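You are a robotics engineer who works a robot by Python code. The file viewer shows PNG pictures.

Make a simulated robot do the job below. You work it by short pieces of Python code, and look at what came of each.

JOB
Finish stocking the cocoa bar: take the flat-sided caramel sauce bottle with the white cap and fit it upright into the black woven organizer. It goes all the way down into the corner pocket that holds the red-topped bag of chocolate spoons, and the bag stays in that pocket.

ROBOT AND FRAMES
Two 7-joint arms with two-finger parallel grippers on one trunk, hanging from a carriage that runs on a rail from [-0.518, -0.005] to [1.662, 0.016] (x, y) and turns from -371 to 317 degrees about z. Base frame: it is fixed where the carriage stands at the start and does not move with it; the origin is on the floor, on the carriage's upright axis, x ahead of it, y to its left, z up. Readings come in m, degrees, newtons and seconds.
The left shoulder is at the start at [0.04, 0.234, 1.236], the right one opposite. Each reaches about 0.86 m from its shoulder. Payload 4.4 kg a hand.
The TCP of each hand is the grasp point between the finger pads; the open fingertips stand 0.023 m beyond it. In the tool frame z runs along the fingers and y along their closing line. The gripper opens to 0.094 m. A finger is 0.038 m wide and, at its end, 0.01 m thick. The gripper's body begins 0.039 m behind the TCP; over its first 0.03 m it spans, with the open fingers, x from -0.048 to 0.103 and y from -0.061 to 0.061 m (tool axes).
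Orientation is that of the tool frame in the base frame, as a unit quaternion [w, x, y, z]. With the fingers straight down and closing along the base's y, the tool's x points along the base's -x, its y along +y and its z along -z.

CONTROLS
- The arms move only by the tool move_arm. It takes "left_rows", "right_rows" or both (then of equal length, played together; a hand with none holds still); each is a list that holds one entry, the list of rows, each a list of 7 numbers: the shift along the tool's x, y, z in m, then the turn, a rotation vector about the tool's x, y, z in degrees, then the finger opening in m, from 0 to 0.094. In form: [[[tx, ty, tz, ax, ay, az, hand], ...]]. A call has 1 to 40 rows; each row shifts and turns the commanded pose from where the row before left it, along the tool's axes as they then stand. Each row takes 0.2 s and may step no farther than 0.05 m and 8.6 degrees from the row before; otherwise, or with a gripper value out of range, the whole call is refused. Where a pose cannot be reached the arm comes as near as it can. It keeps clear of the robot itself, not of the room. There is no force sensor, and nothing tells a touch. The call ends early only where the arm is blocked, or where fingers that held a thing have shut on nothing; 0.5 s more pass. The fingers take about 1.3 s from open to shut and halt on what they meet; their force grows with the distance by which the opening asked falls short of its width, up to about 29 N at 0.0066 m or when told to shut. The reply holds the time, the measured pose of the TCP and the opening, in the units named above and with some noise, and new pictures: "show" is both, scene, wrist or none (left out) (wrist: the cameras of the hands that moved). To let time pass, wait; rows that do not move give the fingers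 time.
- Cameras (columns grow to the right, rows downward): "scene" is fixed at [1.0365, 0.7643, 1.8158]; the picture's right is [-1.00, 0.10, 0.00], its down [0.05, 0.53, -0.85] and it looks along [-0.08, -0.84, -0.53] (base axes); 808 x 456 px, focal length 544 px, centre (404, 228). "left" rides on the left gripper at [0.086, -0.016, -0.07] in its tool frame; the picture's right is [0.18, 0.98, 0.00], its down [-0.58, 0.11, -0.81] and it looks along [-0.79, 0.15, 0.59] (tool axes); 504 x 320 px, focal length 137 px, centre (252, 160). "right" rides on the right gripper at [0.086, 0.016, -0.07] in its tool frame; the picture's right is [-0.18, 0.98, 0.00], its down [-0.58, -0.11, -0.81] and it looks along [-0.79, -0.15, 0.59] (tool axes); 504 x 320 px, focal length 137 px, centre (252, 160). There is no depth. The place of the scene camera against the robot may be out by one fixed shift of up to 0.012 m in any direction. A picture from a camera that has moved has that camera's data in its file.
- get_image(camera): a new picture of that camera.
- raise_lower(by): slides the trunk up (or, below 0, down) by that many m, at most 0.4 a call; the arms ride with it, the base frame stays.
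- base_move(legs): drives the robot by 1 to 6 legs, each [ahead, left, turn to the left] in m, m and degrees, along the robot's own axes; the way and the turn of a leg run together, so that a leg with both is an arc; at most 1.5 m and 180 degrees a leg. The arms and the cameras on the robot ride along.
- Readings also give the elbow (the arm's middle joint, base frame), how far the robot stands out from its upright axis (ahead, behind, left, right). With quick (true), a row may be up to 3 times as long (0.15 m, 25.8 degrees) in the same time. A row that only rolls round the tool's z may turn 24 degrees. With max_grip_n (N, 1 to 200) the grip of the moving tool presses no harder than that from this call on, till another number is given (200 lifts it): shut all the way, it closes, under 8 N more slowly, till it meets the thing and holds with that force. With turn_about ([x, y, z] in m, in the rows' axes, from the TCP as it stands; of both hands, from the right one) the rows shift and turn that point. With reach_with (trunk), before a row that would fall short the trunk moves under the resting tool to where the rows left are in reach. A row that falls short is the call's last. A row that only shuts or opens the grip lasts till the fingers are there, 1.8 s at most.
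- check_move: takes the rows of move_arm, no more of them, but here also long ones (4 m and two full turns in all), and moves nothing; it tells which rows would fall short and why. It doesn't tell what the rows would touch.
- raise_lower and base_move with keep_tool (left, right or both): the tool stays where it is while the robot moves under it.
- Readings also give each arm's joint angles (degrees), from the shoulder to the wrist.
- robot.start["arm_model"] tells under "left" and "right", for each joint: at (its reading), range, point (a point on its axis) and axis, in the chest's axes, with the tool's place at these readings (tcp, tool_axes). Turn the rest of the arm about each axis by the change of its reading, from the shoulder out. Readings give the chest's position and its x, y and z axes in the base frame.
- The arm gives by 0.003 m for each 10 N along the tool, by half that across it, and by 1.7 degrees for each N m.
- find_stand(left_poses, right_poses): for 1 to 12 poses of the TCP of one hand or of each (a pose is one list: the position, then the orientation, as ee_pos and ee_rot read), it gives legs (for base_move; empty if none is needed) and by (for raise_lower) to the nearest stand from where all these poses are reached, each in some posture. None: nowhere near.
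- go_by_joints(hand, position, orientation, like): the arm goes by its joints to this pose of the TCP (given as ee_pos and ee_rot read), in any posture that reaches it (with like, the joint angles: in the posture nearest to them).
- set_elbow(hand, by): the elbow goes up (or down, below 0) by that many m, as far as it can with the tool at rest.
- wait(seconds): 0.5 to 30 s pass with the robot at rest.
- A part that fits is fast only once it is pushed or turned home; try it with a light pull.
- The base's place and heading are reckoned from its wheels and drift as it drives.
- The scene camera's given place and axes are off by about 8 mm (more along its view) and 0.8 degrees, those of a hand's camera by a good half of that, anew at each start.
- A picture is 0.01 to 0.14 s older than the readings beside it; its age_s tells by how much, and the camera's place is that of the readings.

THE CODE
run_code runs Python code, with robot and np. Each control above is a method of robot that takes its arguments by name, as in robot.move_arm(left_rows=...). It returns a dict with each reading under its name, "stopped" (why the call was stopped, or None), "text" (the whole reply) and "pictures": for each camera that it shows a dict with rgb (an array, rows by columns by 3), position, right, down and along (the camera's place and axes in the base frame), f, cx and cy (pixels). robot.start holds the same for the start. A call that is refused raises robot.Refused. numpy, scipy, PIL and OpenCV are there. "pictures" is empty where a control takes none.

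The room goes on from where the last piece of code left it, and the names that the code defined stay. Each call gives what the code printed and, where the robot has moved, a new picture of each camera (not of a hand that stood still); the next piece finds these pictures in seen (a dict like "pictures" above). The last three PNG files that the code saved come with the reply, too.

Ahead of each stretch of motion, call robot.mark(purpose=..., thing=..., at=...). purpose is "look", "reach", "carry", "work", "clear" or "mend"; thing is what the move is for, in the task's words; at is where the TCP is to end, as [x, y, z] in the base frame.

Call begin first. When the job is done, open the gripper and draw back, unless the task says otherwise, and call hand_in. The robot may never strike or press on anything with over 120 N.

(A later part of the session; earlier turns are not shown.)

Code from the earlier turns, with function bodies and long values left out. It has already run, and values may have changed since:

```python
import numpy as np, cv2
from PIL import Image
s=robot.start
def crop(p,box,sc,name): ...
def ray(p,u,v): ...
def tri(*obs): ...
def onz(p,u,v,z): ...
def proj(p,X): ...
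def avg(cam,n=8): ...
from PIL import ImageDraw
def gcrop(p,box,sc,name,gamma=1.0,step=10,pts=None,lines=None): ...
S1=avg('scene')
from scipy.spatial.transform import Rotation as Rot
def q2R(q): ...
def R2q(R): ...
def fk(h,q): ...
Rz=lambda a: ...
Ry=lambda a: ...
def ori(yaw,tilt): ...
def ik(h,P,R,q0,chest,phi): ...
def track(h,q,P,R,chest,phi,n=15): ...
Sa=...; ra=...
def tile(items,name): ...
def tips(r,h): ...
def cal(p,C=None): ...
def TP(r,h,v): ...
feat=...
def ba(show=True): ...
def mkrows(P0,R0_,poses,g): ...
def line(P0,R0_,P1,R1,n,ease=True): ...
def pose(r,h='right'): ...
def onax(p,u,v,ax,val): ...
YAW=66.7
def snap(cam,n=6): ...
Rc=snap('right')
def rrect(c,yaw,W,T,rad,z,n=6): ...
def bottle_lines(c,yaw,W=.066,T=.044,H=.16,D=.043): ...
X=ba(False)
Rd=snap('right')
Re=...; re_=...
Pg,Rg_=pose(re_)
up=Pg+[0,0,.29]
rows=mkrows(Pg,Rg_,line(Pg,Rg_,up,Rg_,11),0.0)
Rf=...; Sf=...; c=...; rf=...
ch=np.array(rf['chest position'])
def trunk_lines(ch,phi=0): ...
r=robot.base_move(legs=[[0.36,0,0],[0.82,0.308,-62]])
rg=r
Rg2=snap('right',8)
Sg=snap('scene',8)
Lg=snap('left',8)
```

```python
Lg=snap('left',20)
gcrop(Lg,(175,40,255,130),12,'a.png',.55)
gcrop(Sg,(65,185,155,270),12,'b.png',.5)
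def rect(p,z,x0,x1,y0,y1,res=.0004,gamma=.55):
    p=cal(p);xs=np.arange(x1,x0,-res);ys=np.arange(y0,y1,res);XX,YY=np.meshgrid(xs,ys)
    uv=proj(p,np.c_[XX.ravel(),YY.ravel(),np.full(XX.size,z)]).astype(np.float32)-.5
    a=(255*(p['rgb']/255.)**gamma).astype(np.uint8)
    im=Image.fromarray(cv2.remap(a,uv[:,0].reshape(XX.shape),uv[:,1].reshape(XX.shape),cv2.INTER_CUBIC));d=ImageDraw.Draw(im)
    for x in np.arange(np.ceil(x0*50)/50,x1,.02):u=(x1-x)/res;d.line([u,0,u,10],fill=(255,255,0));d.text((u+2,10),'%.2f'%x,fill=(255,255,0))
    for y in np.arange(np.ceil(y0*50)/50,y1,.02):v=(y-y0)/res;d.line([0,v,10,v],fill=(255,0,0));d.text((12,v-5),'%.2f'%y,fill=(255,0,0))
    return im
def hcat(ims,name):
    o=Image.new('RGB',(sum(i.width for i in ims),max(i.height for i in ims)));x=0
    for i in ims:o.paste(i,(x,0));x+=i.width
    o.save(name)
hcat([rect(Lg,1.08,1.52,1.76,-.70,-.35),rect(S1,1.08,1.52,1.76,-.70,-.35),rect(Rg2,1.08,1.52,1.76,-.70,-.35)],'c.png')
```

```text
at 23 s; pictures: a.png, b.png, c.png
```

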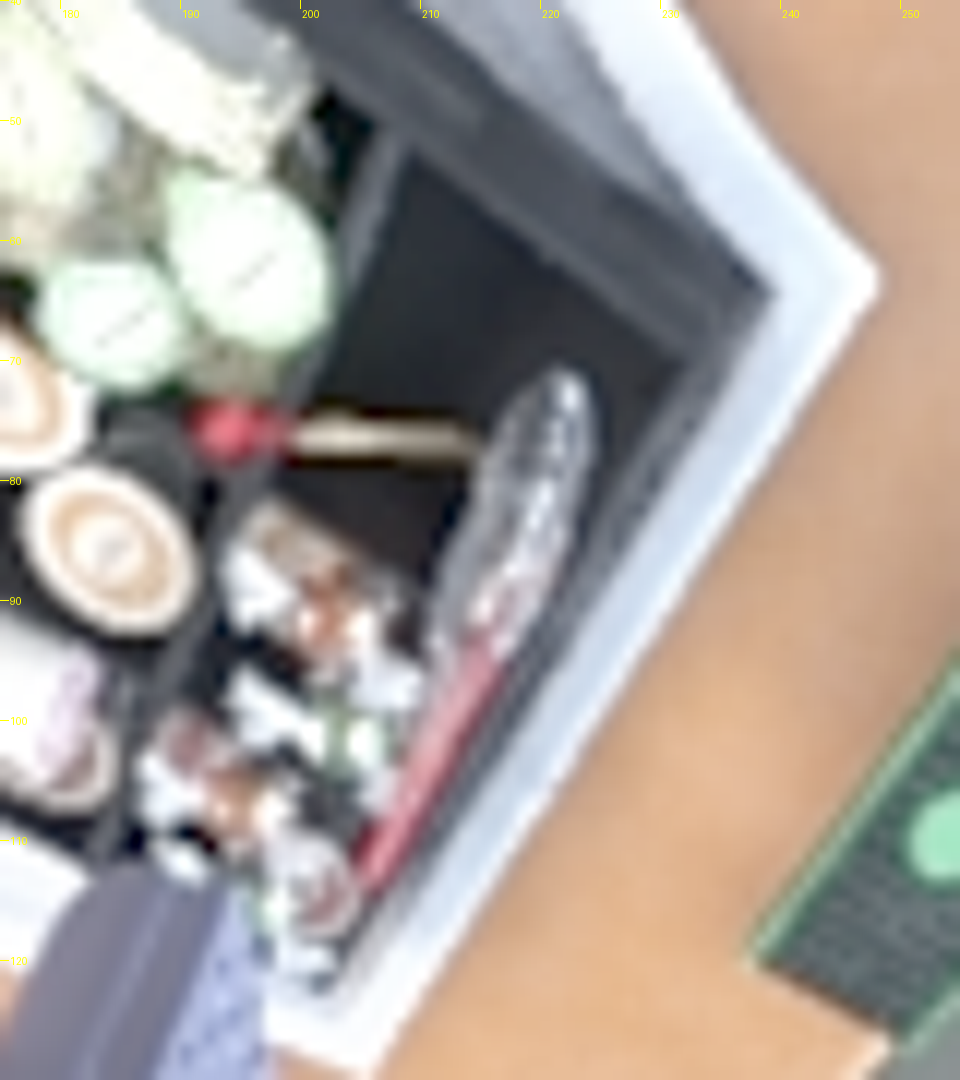

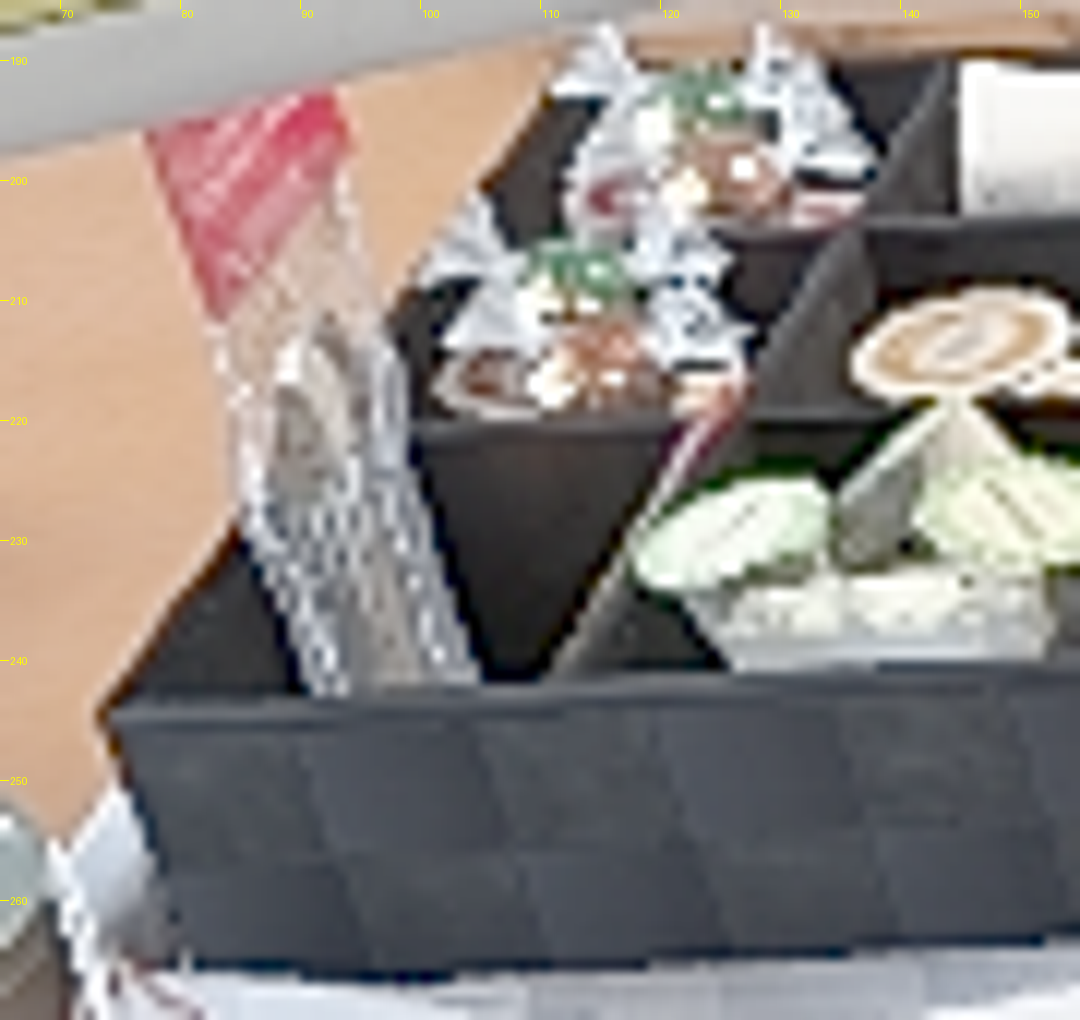

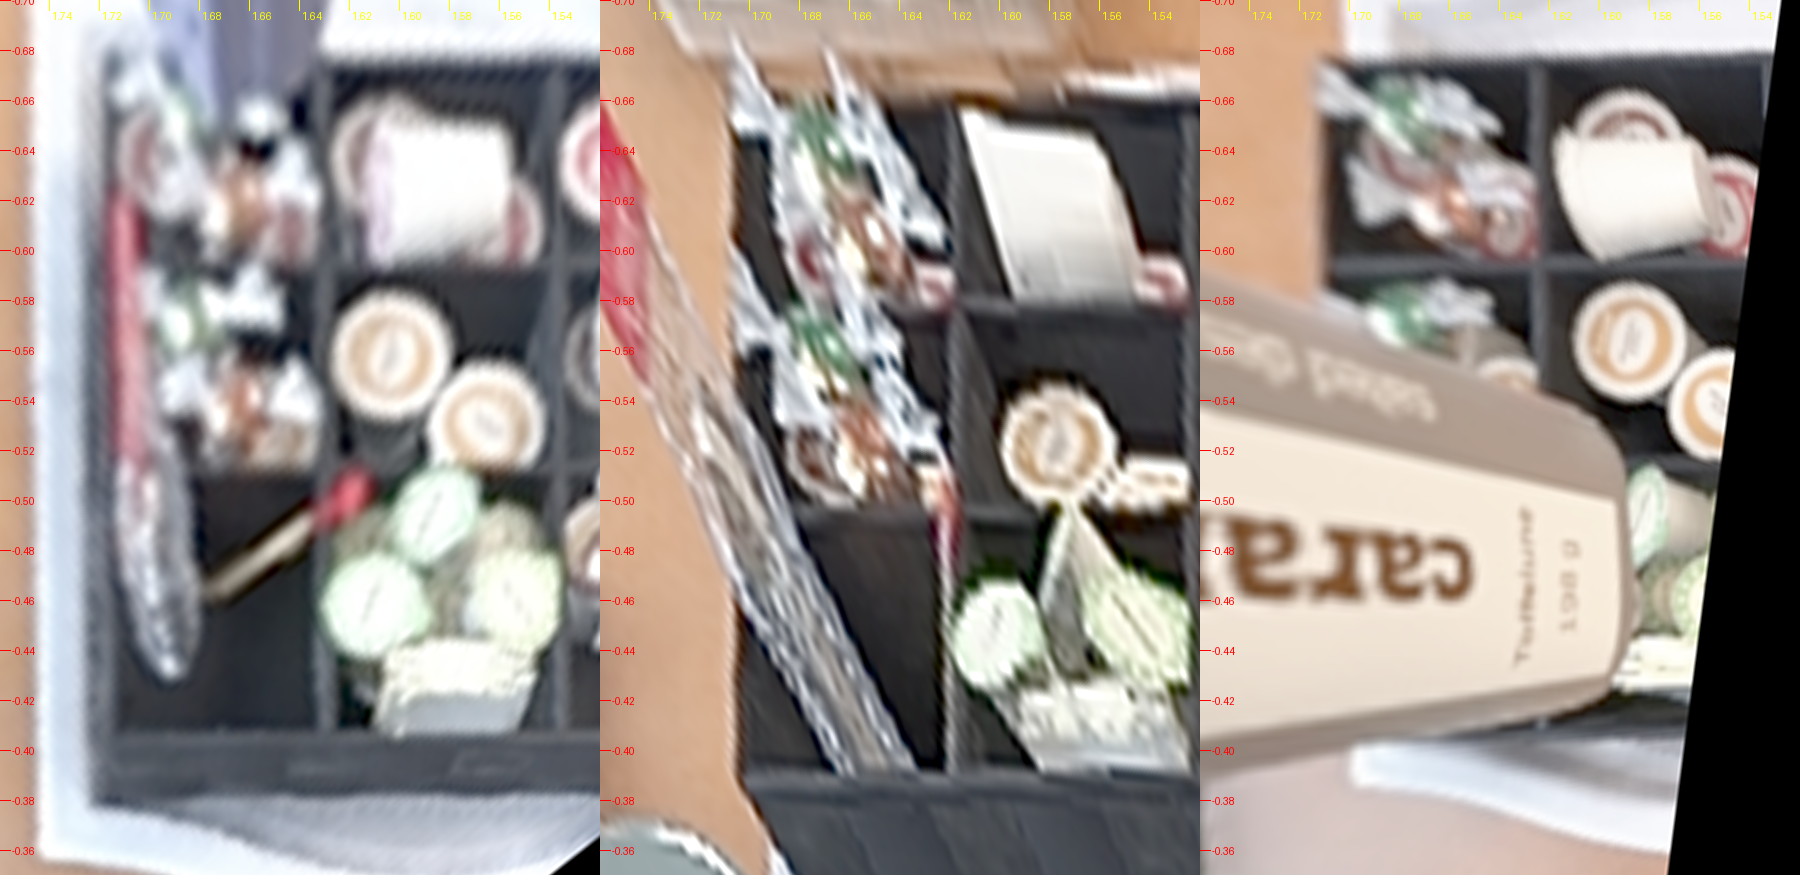

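```python
def fromrect(p,px,py,k):
    return (p,*proj(cal(p),np.array([1.76-(px-600*k)*.0004,-.70+py*.0004,1.08])))
feat['g_near']=[fromrect(Lg,326,735,0),fromrect(S1,950,775,1)]
feat['g_far2']=[fromrect(Lg,326,270,0),fromrect(S1,956,305,1),fromrect(Rg2,1541,264,2)]
feat['g_far3']=[fromrect(Lg,326,64,0),fromrect(S1,954,102,1),fromrect(Rg2,1537,66,2)]
feat['g_NL']=[fromrect(Lg,104,738,0),fromrect(S1,738,777,1)]
feat['kcup']=[fromrect(Lg,391,355,0),fromrect(S1,1058,443,1),fromrect(Rg2,1630,342,2)]
feat['tag']=[fromrect(Lg,375,604,0),fromrect(S1,998,634,1)]
feat['gold'].append((Rg2,109,212.5))
X=ba()
zr=np.mean([X[k][2] for k in('g_near','g_far2','g_far3','g_NL')]);print('rim',zr)
def plane(p,a,b):
    o,d1=ray(cal(p),*a);_,d2=ray(cal(p),*b);n=np.cross(d1,d2);return o,n/np.linalg.norm(n)
def hit(pl,p,u,v):
    o,d=ray(cal(p),u,v);return o+d*((pl[0]-o)@pl[1])/(d@pl[1])
pl=plane(S1,(111.3,241.5),(122.5,223.5))
print('stick',[hit(pl,Lg,u,v) for u,v in((191,75.7),(199,76),(207,76.5),(214.5,77))])
print('bag top far',tri((cal(Lg),205.5,113.5),(cal(S1),87.5,178)),'header near bottom',tri((cal(Lg),215.5,93),(cal(S1),82.5,211.5)))
hcat([rect(p,zr,1.56,1.74,-.62,-.37,res=.0003) for p in(Lg,S1,Rg2)],'c.png')
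```

```text
{'scene': array([ 7.7148,  6.4487, -0.5865, -0.1977,  0.3435,  0.0163]), 'left': array([ 1.0258, -3.7224, -1.1666, -0.3647, -0.0735, -0.1104]), 'right': array([ 2.5283,  4.4499,  1.3293,  0.0878, -0.4637, -0.1548])}
[(-0.1, -0.6), (-0.1, -0.8), (0.2, -0.1), (0.0, 0.5), (0.4, 0.3), (0.3, 0.1), (-0.6, 0.1), (0.2, 0.0), (0.1, 0.1), (0.0, -0.1), (0.5, -0.2), (0.4, 1.5), (-0.1, -0.6), (-0.4, 0.4), (0.5, -0.4), (0.0, 1.4), (-0.0, -0.6), (-0.6, -0.0)]
cap [ 0.7523 -0.1722  1.1017] [(0.9, -0.4), (-0.7, -0.2), (-0.4, 0.2), (-0.1, 0.1)]
candle [0.584  0.0606 1.0304] [(-0.2, 0.3), (-0.5, 0.5), (0.7, 0.5)]
gold [ 1.8897 -1.0385  1.4134] [(-0.8, 0.3), (0.7, 1.1), (-0.2, 0.6), (-0.3, -0.2)]
corner [ 1.3204 -1.978   0.9881] [(-1.0, 0.3), (0.7, 0.3), (0.0, 0.4)]
tray [ 1.4048 -0.7541  1.0196] [(0.0, -0.1), (-0.0, -0.0)]
knob [0.9519 0.1705 1.0765] [(0.2, 0.5), (0.2, -0.4), (-0.3, -0.3), (0.5, -0.8)]
redmug [ 1.5841 -1.2466  1.0463] [(-0.0, -0.6), (0.3, 0.3), (0.2, -0.4)]
wmug [ 1.4467 -1.2276  1.0468] [(-0.0, 0.0), (0.0, 0.0)]
lb [ 0.7518 -0.1958  0.9515] [(-0.2, -0.1), (0.2, 0.1)]
lt [ 0.7519 -0.1953  1.0669] [(-0.1, -0.0), (0.0, 0.0)]
g_near [ 1.6301 -0.4083  1.0707] [(0.6, -0.1), (0.3, -0.2)]
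g_far2 [ 1.6287 -0.599   1.0705] [(-0.0, -0.1), (-0.1, -0.0), (-0.0, -0.0)]
g_far3 [ 1.629  -0.6798  1.0719] [(0.2, -0.3), (-0.2, -0.2), (-0.2, -0.1)]
g_NL [ 1.7189 -0.4096  1.0687] [(-0.2, 0.0), (-0.1, 0.1)]
kcup [ 1.6007 -0.5727  1.0542] [(0.2, -0.7), (-0.4, -0.2), (-0.4, -0.0)]
tag [ 1.6094 -0.4616  1.0727] [(0.2, -0.0), (0.1, -0.1)]
rim 1.0704353563680256
stick [array([ 1.6123, -0.5003,  1.0936]), array([ 1.6329, -0.499 ,  1.0677]), array([ 1.656 , -0.4983,  1.0385]), array([ 1.6805, -0.4977,  1.0078])]
bag top far (array([ 1.6978, -0.5357,  1.1853]), [0.0008, 0.0008]) header near bottom (array([ 1.704 , -0.4832,  1.1215]), [0.006, 0.006])
at 23 s; pictures: c.png
```

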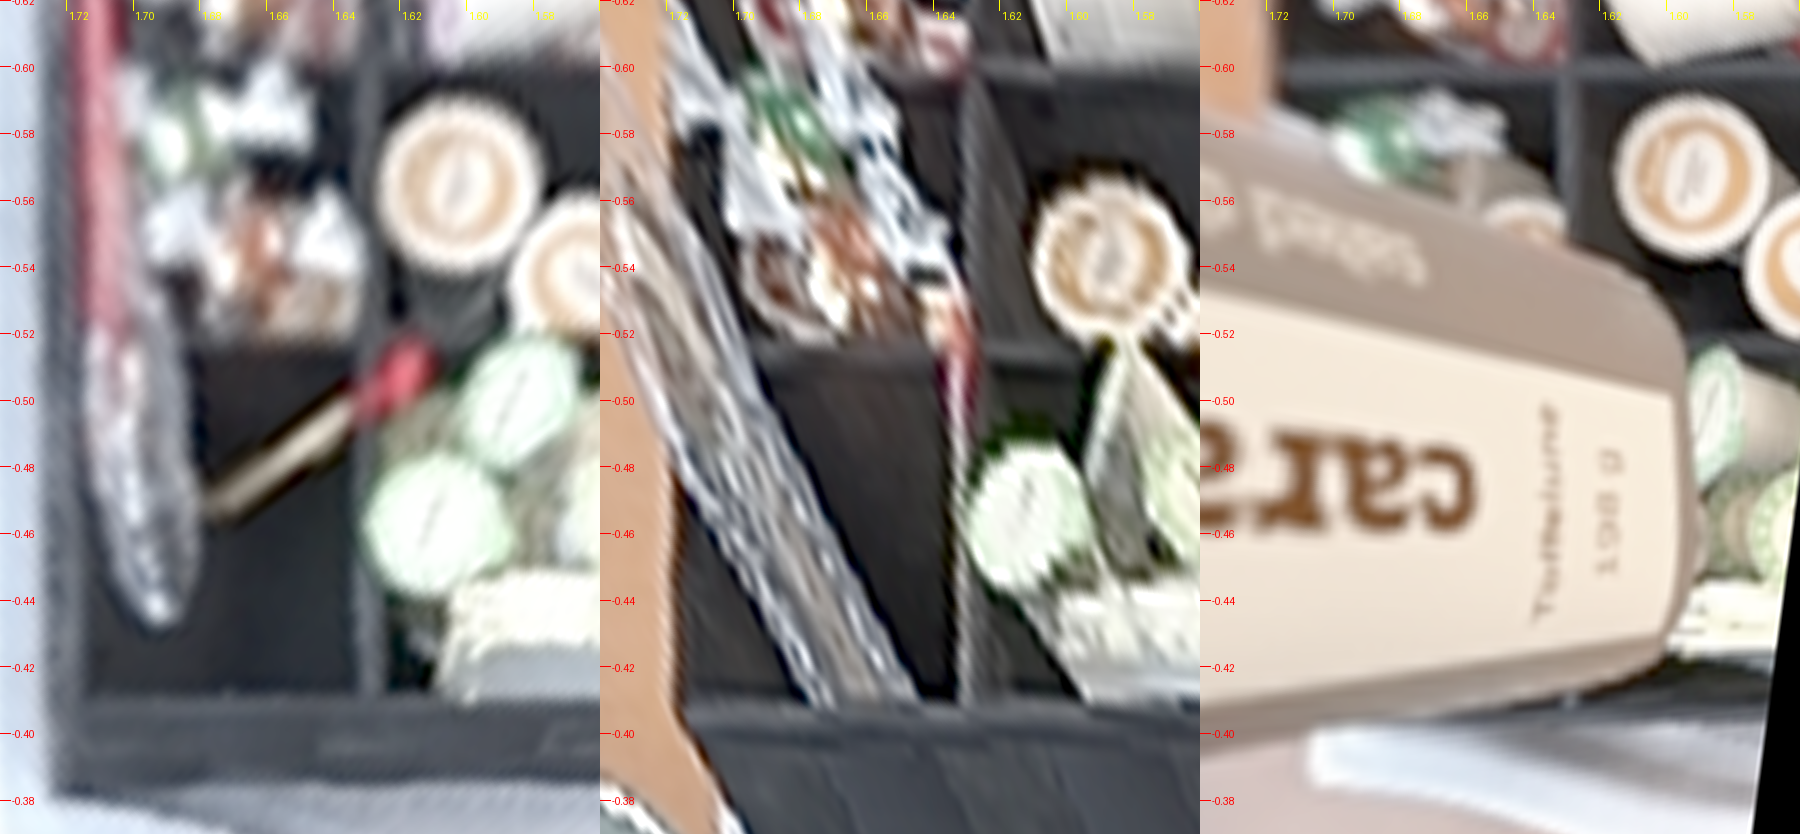

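```python
cap_t=Rg_.T@(X['cap']-Pg);Rb_t=Rg_.T@Rz(YAW)   # bottle in the tool frame
def held_lines(r):
    P,R=pose(r);return [(l@Rb_t.T+cap_t)@R.T+P for l in bottle_lines([0,0,0],0,W=.062,T=.042)]
Rp=Rz(0)@Rb_t.T
def tcp_for(x,y,zb): return np.array([x,y,zb+.16])-Rp@cap_t
H=tcp_for(1.656,-.452,1.095);print(H,R2q(Rp))
P,R=pose(rg)
def bez(P0,C,P1,R0_,R1,n):
    t=np.arange(1,n+1)/n;t=.5*t+.5*(3*t*t-2*t**3);rv=Rot.from_matrix(R1@R0_.T).as_rotvec()
    return [((1-k)**2*P0+2*k*(1-k)*np.array(C)+k*k*P1,Rot.from_rotvec(rv*k).as_matrix()@R0_) for k in t]
ps=bez(P,[H[0],H[1],1.33],H,R,Rp,11)
c=robot.check_move(right_rows=[mkrows(P,R,ps+line(H,Rp,H-[0,0,.1],Rp,5),0.)]);print(c['text'])
if 'every row' in c['text']:
    robot.mark(purpose='carry',thing='caramel sauce bottle',at=tcp_for(1.656,-.452,1.003).tolist())
    r=robot.move_arm(right_rows=[mkrows(P,R,ps,0.)]);print(r['text']);rh=r
    Rh=snap('right',8);Sh=snap('scene',8);Lh=snap('left',8)
    pocket=[np.array([[1.631,-.410,zr],[1.715,-.410,zr],[1.715,-.513,zr],[1.631,-.513,zr],[1.631,-.410,zr]])]
    def views(r,Rr,Ss,Ll):
        ls=held_lines(r)[2:]+pocket
        gcrop(Rr,(150,0,350,130),7,'a.png',.5,lines=[proj(cal(Rr),l) for l in ls])
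        tile([(Ss,(65,165,155,270),8,dict(gamma=.6)),(Ss,(65,165,155,270),8,dict(gamma=.6,lines=[proj(cal(Ss),l) for l in ls]))],'b.png')
        tile([(Ll,(165,35,255,135),8,dict(gamma=.6)),(Ll,(165,35,255,135),8,dict(gamma=.6,lines=[proj(cal(Ll),l) for l in ls]))],'c.png')
    views(r,Rh,Sh,Lh)
```

```text
[ 1.6482 -0.4508  1.2258] [0.17387692060510934, 0.0005334091528222593, 0.9847671318951199, 0.0004773830952711091]
every row is in reach
t: 26.1
left_ee_pos: [1.7026, -0.2853, 1.5187]
left_ee_rot: [-0.001, 0.52, 0.854, 0.0]
left_grip_width: 0.0941
left_joint angles: [83.5, 27.2, -69.1, 125.3, 95.7, -107.9, 97.9]
left_elbow: [1.9854, -0.1527, 1.577]
right_ee_pos: [1.6475, -0.4515, 1.2248]
right_ee_rot: [0.175, -0.001, 0.985, -0.001]
right_grip_width: 0.0616
right_joint angles: [88.9, 21.8, -128.1, 99.0, -109.3, 33.5, -154.1]
right_elbow: [1.3401, -0.4979, 1.5781]
right joints allow a turn about the tool's z of: [360.0, -30.0]
trunk travel left (down, up): [-0.743, 0.027]
robot x, y, heading: [1.4637, 0.0131, -62.4]
stands out: [0.544, 0.094, 0.452, 0.429]
chest position: [1.4699, 0.0138, 1.6064]
chest axes: [[0.46, -0.8879, -0.0001], [0.8879, 0.46, 0.0], [0.0001, -0.0001, 1.0]]
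at 26 s; pictures: scene, right, a.png, b.png, c.png
```

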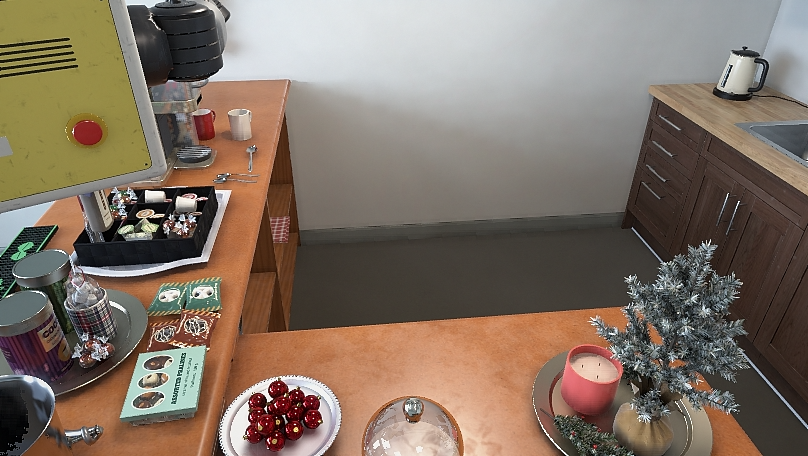

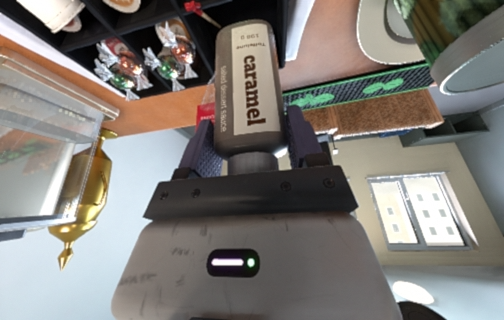

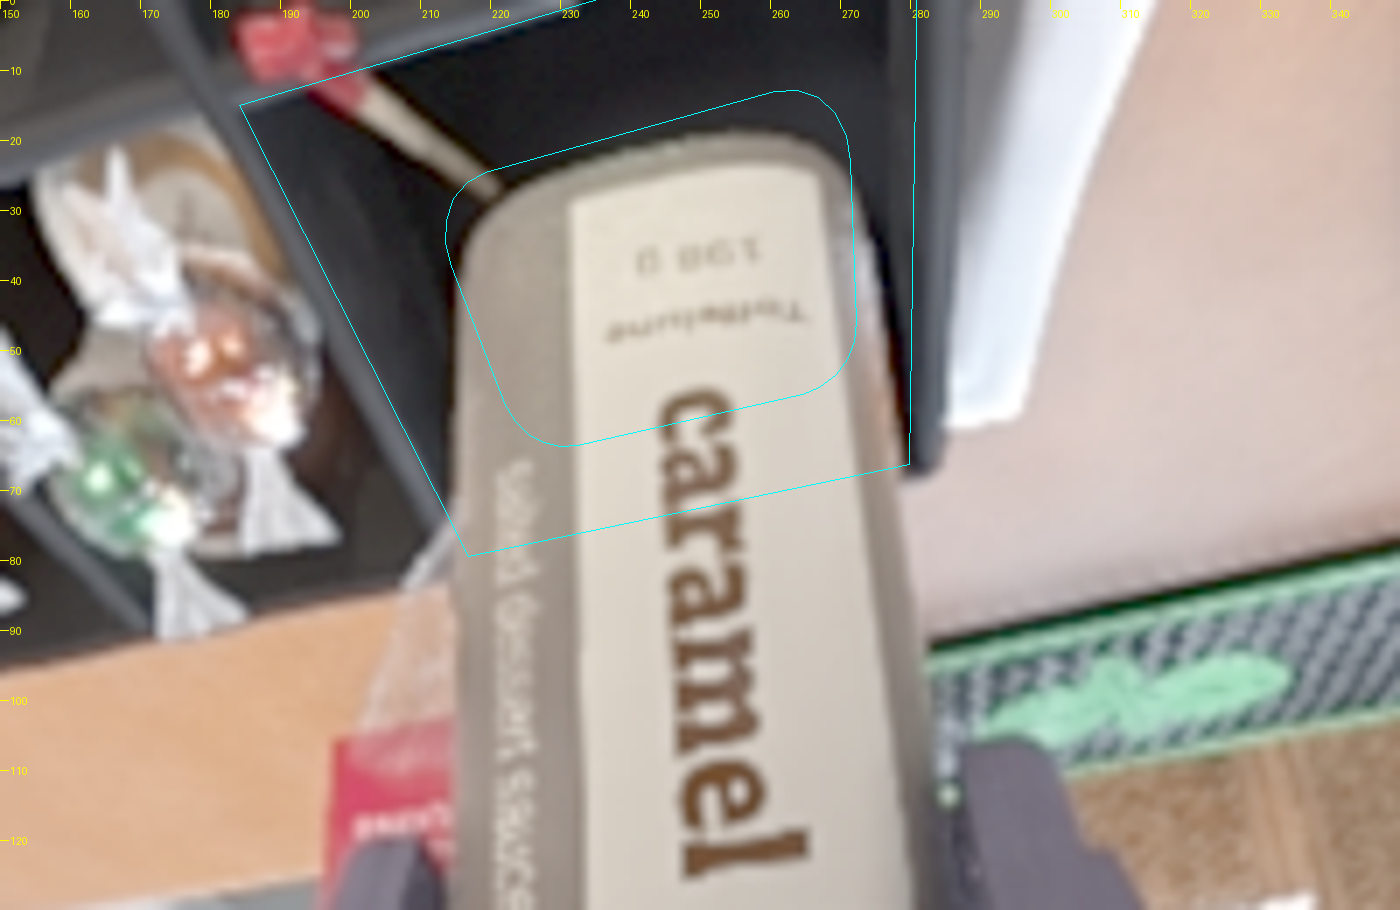

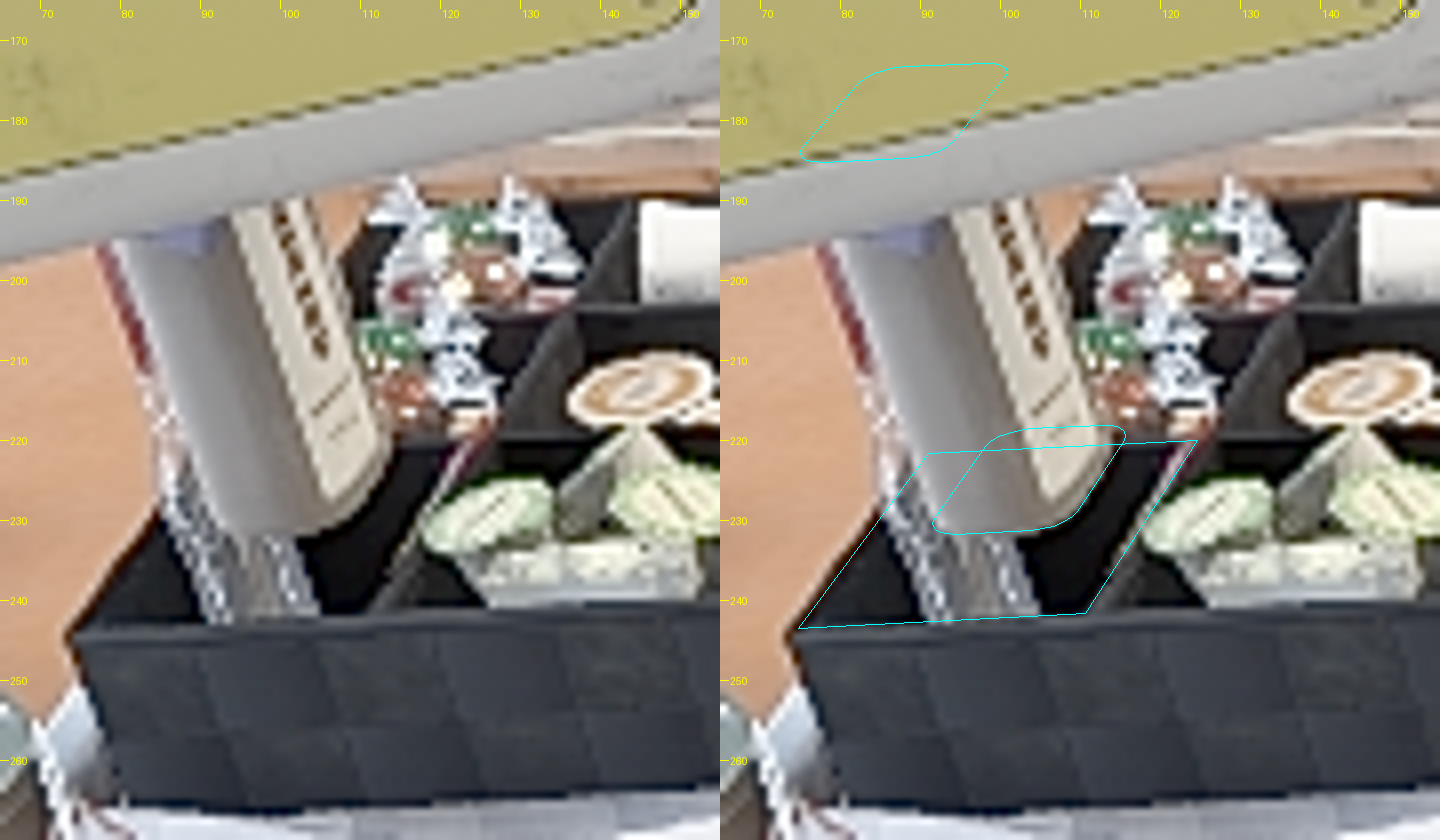

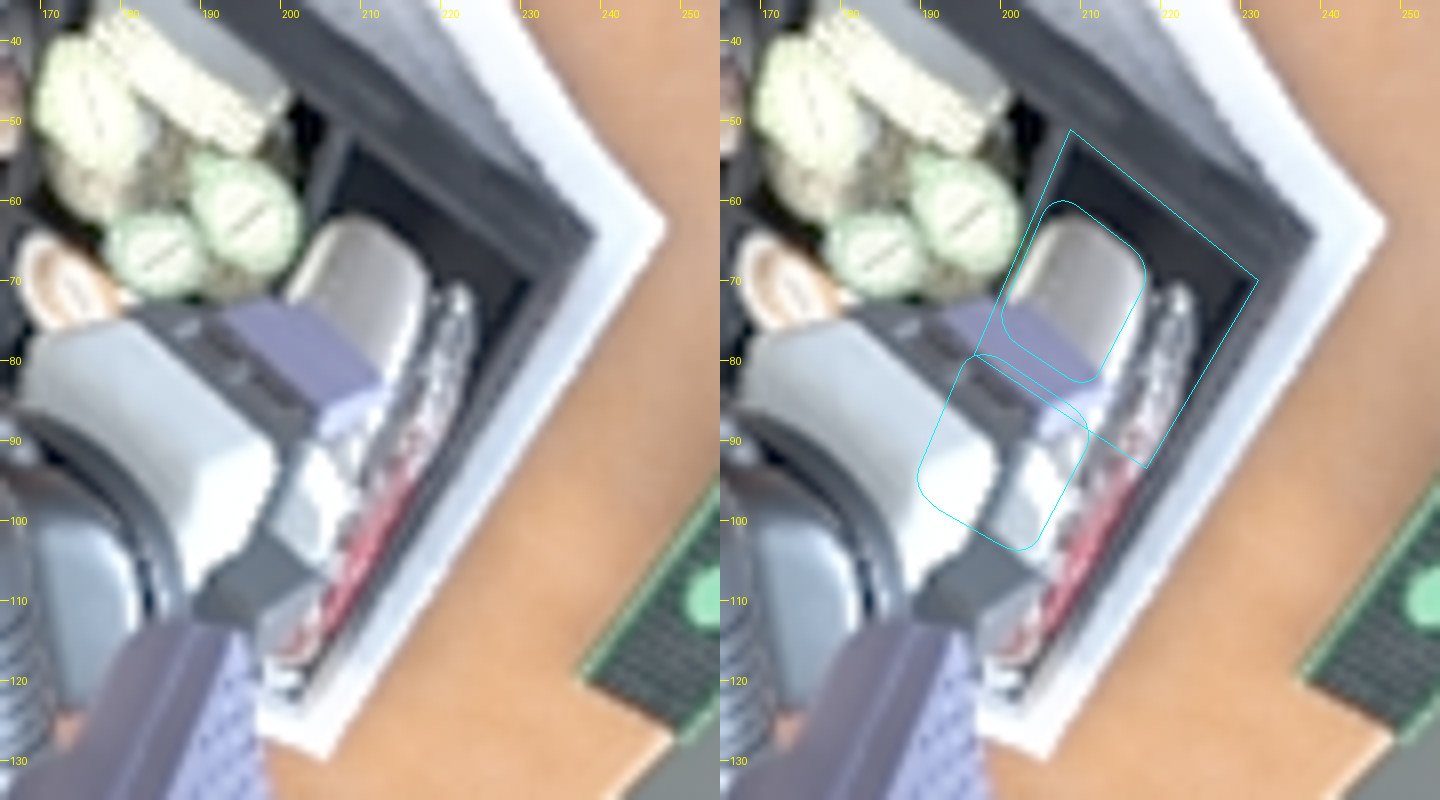

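```python
st=[hit(pl,Rh,u,v) for u,v in((201,13.5),(210,19.8),(220.5,27))];print('stick',st)
pl2=plane(Lg,(199,76),(214.5,77));print([hit(pl2,Rh,u,v) for u,v in((201,13.5),(220.5,27))])
print('outer bottom',tri((cal(Lg),239.5,64.3),(cal(S1),81.3,267)))
P,R=pose(rh)
if max(p[1] for p in st)<-.492:
    Q=tcp_for(1.6555,-.4515,1.012)
    r=robot.move_arm(right_rows=[mkrows(P,R,line(P,R,Q,R,9),0.)]);print(r['text'],Q);ri=r
    Ri=snap('right',8);Si=snap('scene',8);Li=snap('left',8)
    views(r,Ri,Si,Li)
def slip(A,B):
    o=[]
    for y0,y1,x0,x1 in((31,52,236,264),(56,128,240,268)):
        a=cv2.cvtColor(A['rgb'],cv2.COLOR_RGB2GRAY);b=cv2.cvtColor(B['rgb'],cv2.COLOR_RGB2GRAY)
        up=lambda x:cv2.resize(x,None,fx=8,fy=8,interpolation=cv2.INTER_CUBIC)
        m=cv2.matchTemplate(up(b[y0-8:y1+8,x0-8:x1+8]),up(a[y0:y1,x0:x1]),cv2.TM_CCOEFF_NORMED);_,mx,_,l=cv2.minMaxLoc(m);o.append((l[0]/8-8,l[1]/8-8,round(mx,2)))
    return o
print(slip(Re,Rh),slip(Rh,Ri))
```

```text
stick [array([ 1.6372, -0.4974,  1.0622]), array([ 1.6554, -0.4965,  1.0393]), array([ 1.6848, -0.4947,  1.0024])]
[array([ 1.6449, -0.5027,  1.045 ]), array([ 1.7105, -0.5058,  0.9532])]
outer bottom (array([ 1.7287, -0.4084,  0.9982]), [0.0076, 0.0076])
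t: 28.4
left_ee_pos: [1.7028, -0.2871, 1.5196]
left_ee_rot: [-0.001, 0.52, 0.854, 0.0]
left_grip_width: 0.0941
left_joint angles: [83.5, 27.1, -69.1, 125.2, 95.7, -108.0, 97.9]
left_elbow: [1.9819, -0.1568, 1.5791]
right_ee_pos: [1.6489, -0.4493, 1.1452]
right_ee_rot: [0.175, -0.001, 0.985, -0.001]
right_grip_width: 0.0616
right_joint angles: [79.9, 18.2, -130.0, 89.1, -114.2, 28.5, -153.9]
right_elbow: [1.3621, -0.4884, 1.5212]
right joints allow a turn about the tool's z of: [360.0, -30.0]
trunk travel left (down, up): [-0.743, 0.027]
robot x, y, heading: [1.4637, 0.0131, -62.4]
stands out: [0.542, 0.094, 0.452, 0.409]
chest position: [1.47, 0.0138, 1.6059]
chest axes: [[0.46, -0.8879, -0.0001], [0.8879, 0.46, 0.0], [0.0, -0.0001, 1.0]] [ 1.6477 -0.4503  1.1428]
[(0.0, 0.125, 0.98), (0.0, 0.0, 0.99)] [(-5.875, -7.25, 0.36), (0.0, 0.0, 0.78)]
at 28 s; pictures: scene, right, a.png, b.png, c.png
```

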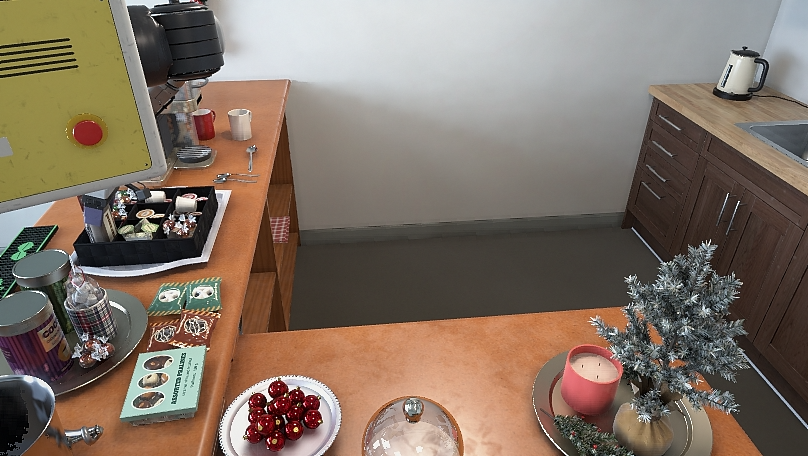

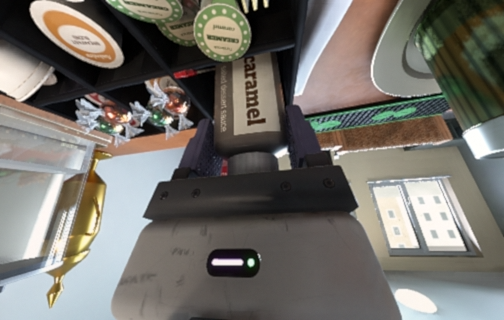

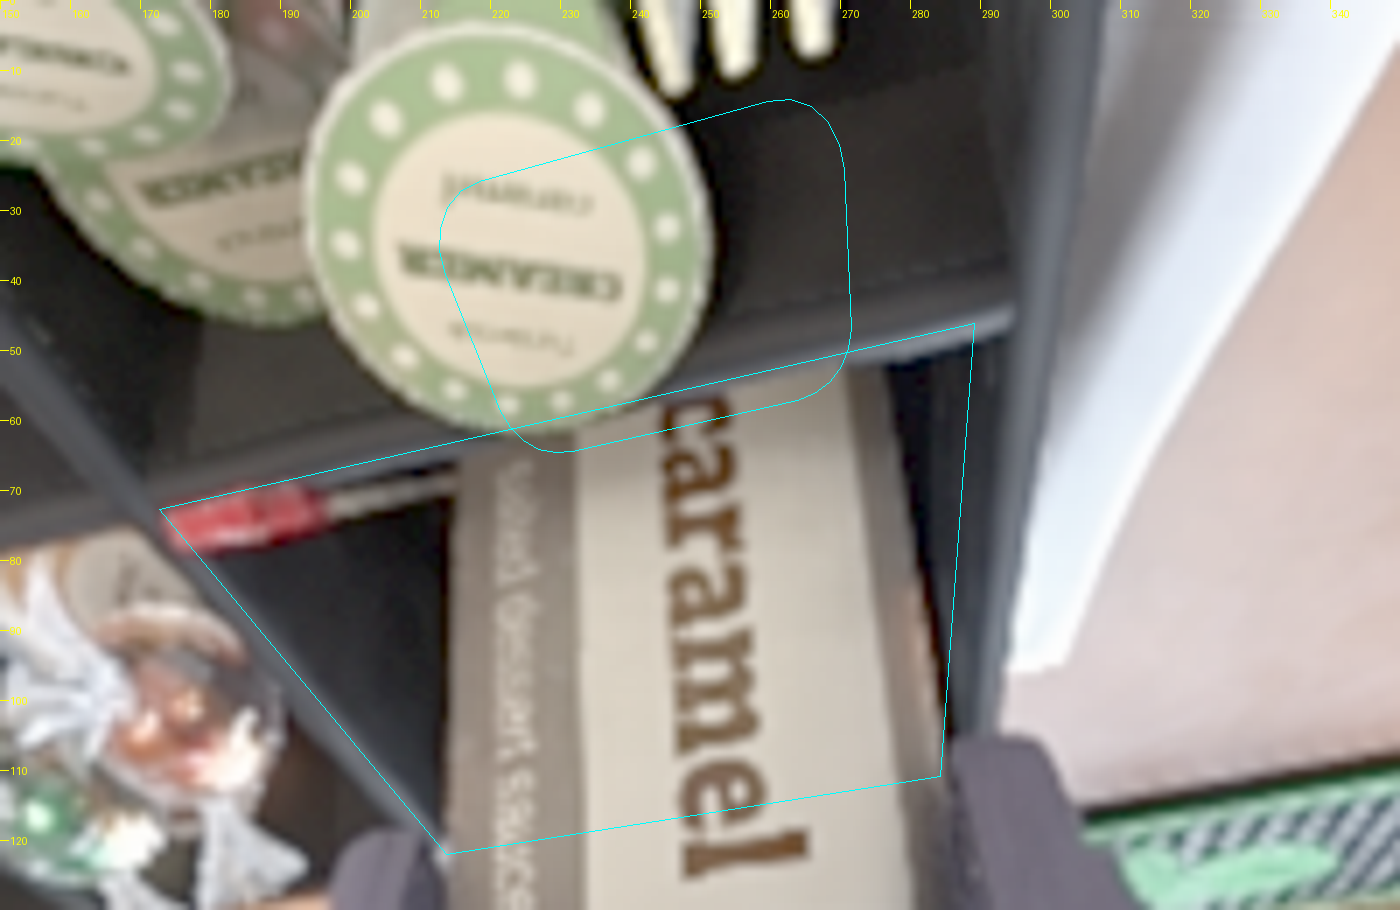

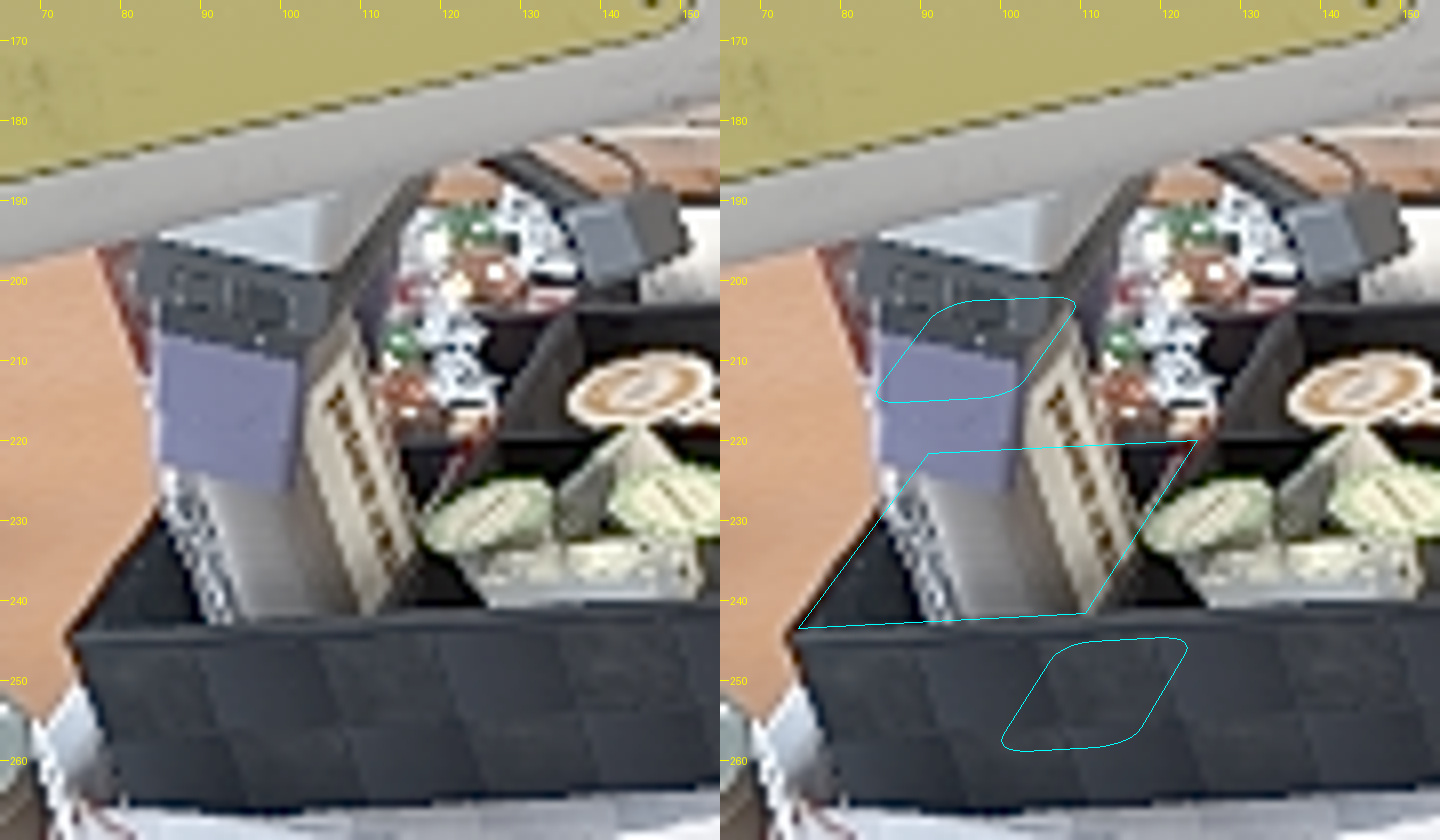

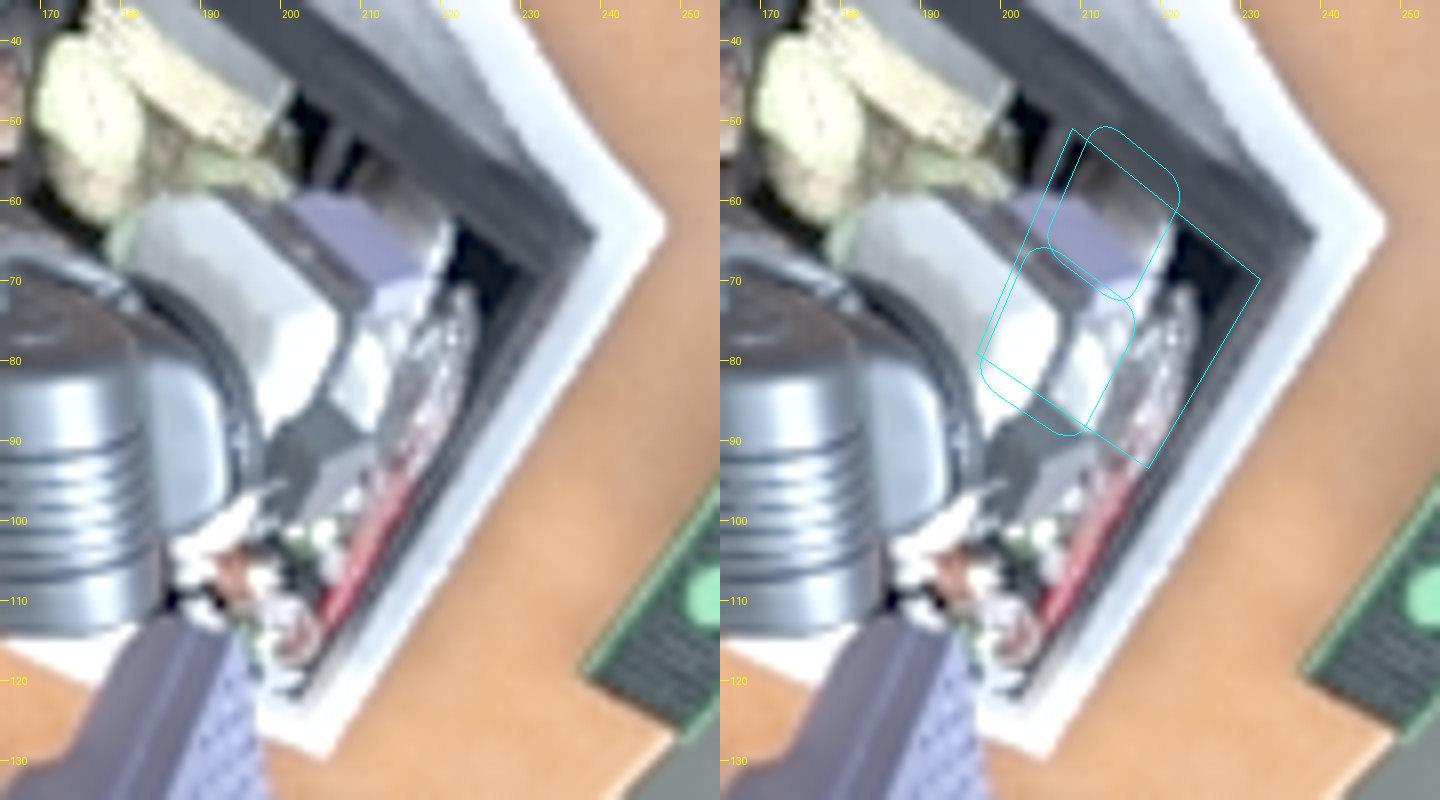

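```python
def slip2(A,B):
    o=[]
    for y0,y1,x0,x1 in((85,128,242,268),(125,142,226,244)):
        a=cv2.cvtColor(A['rgb'],cv2.COLOR_RGB2GRAY);b=cv2.cvtColor(B['rgb'],cv2.COLOR_RGB2GRAY)
        up=lambda x:cv2.resize(x,None,fx=8,fy=8,interpolation=cv2.INTER_CUBIC)
        m=cv2.matchTemplate(up(b[y0-8:y1+8,x0-8:x1+8]),up(a[y0:y1,x0:x1]),cv2.TM_CCOEFF_NORMED);_,mx,_,l=cv2.minMaxLoc(m);o.append((l[0]/8-8,l[1]/8-8,round(mx,2)))
    return o
P,R=pose(ri)
r=robot.move_arm(right_rows=[mkrows(P,R,line(P,R,P-[0,0,.011],R,4),0.)]);print(r['text']);rj=r
Rj=snap('right',6);Sj=snap('scene',6);Lj=snap('left',6)
print(pose(rj)[0]-P,slip2(Ri,Rj))
views(r,Rj,Sj,Lj)
```

```text
t: 29.4
left_ee_pos: [1.7027, -0.2876, 1.5194]
left_ee_rot: [-0.001, 0.52, 0.854, 0.0]
left_grip_width: 0.0941
left_joint angles: [83.5, 27.1, -69.2, 125.2, 95.6, -107.9, 97.9]
left_elbow: [1.9819, -0.1568, 1.5791]
right_ee_pos: [1.6496, -0.4512, 1.1421]
right_ee_rot: [0.178, -0.002, 0.984, 0.003]
right_grip_width: 0.0616
right_joint angles: [79.5, 17.9, -130.1, 88.2, -113.4, 27.9, -154.8]
right_elbow: [1.3649, -0.489, 1.5197]
right joints allow a turn about the tool's z of: [360.0, -30.0]
trunk travel left (down, up): [-0.743, 0.027]
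robot x, y, heading: [1.4637, 0.0131, -62.4]
stands out: [0.544, 0.094, 0.452, 0.408]
chest position: [1.4699, 0.0134, 1.6063]
chest axes: [[0.4599, -0.888, 0.0005], [0.888, 0.4599, -0.0003], [0.0001, 0.0006, 1.0]]
[ 0.0007 -0.0019 -0.0031] [(0.0, 0.0, 0.99), (0.0, 0.25, 1.0)]
at 29 s; pictures: scene, a.png, b.png, c.png
```

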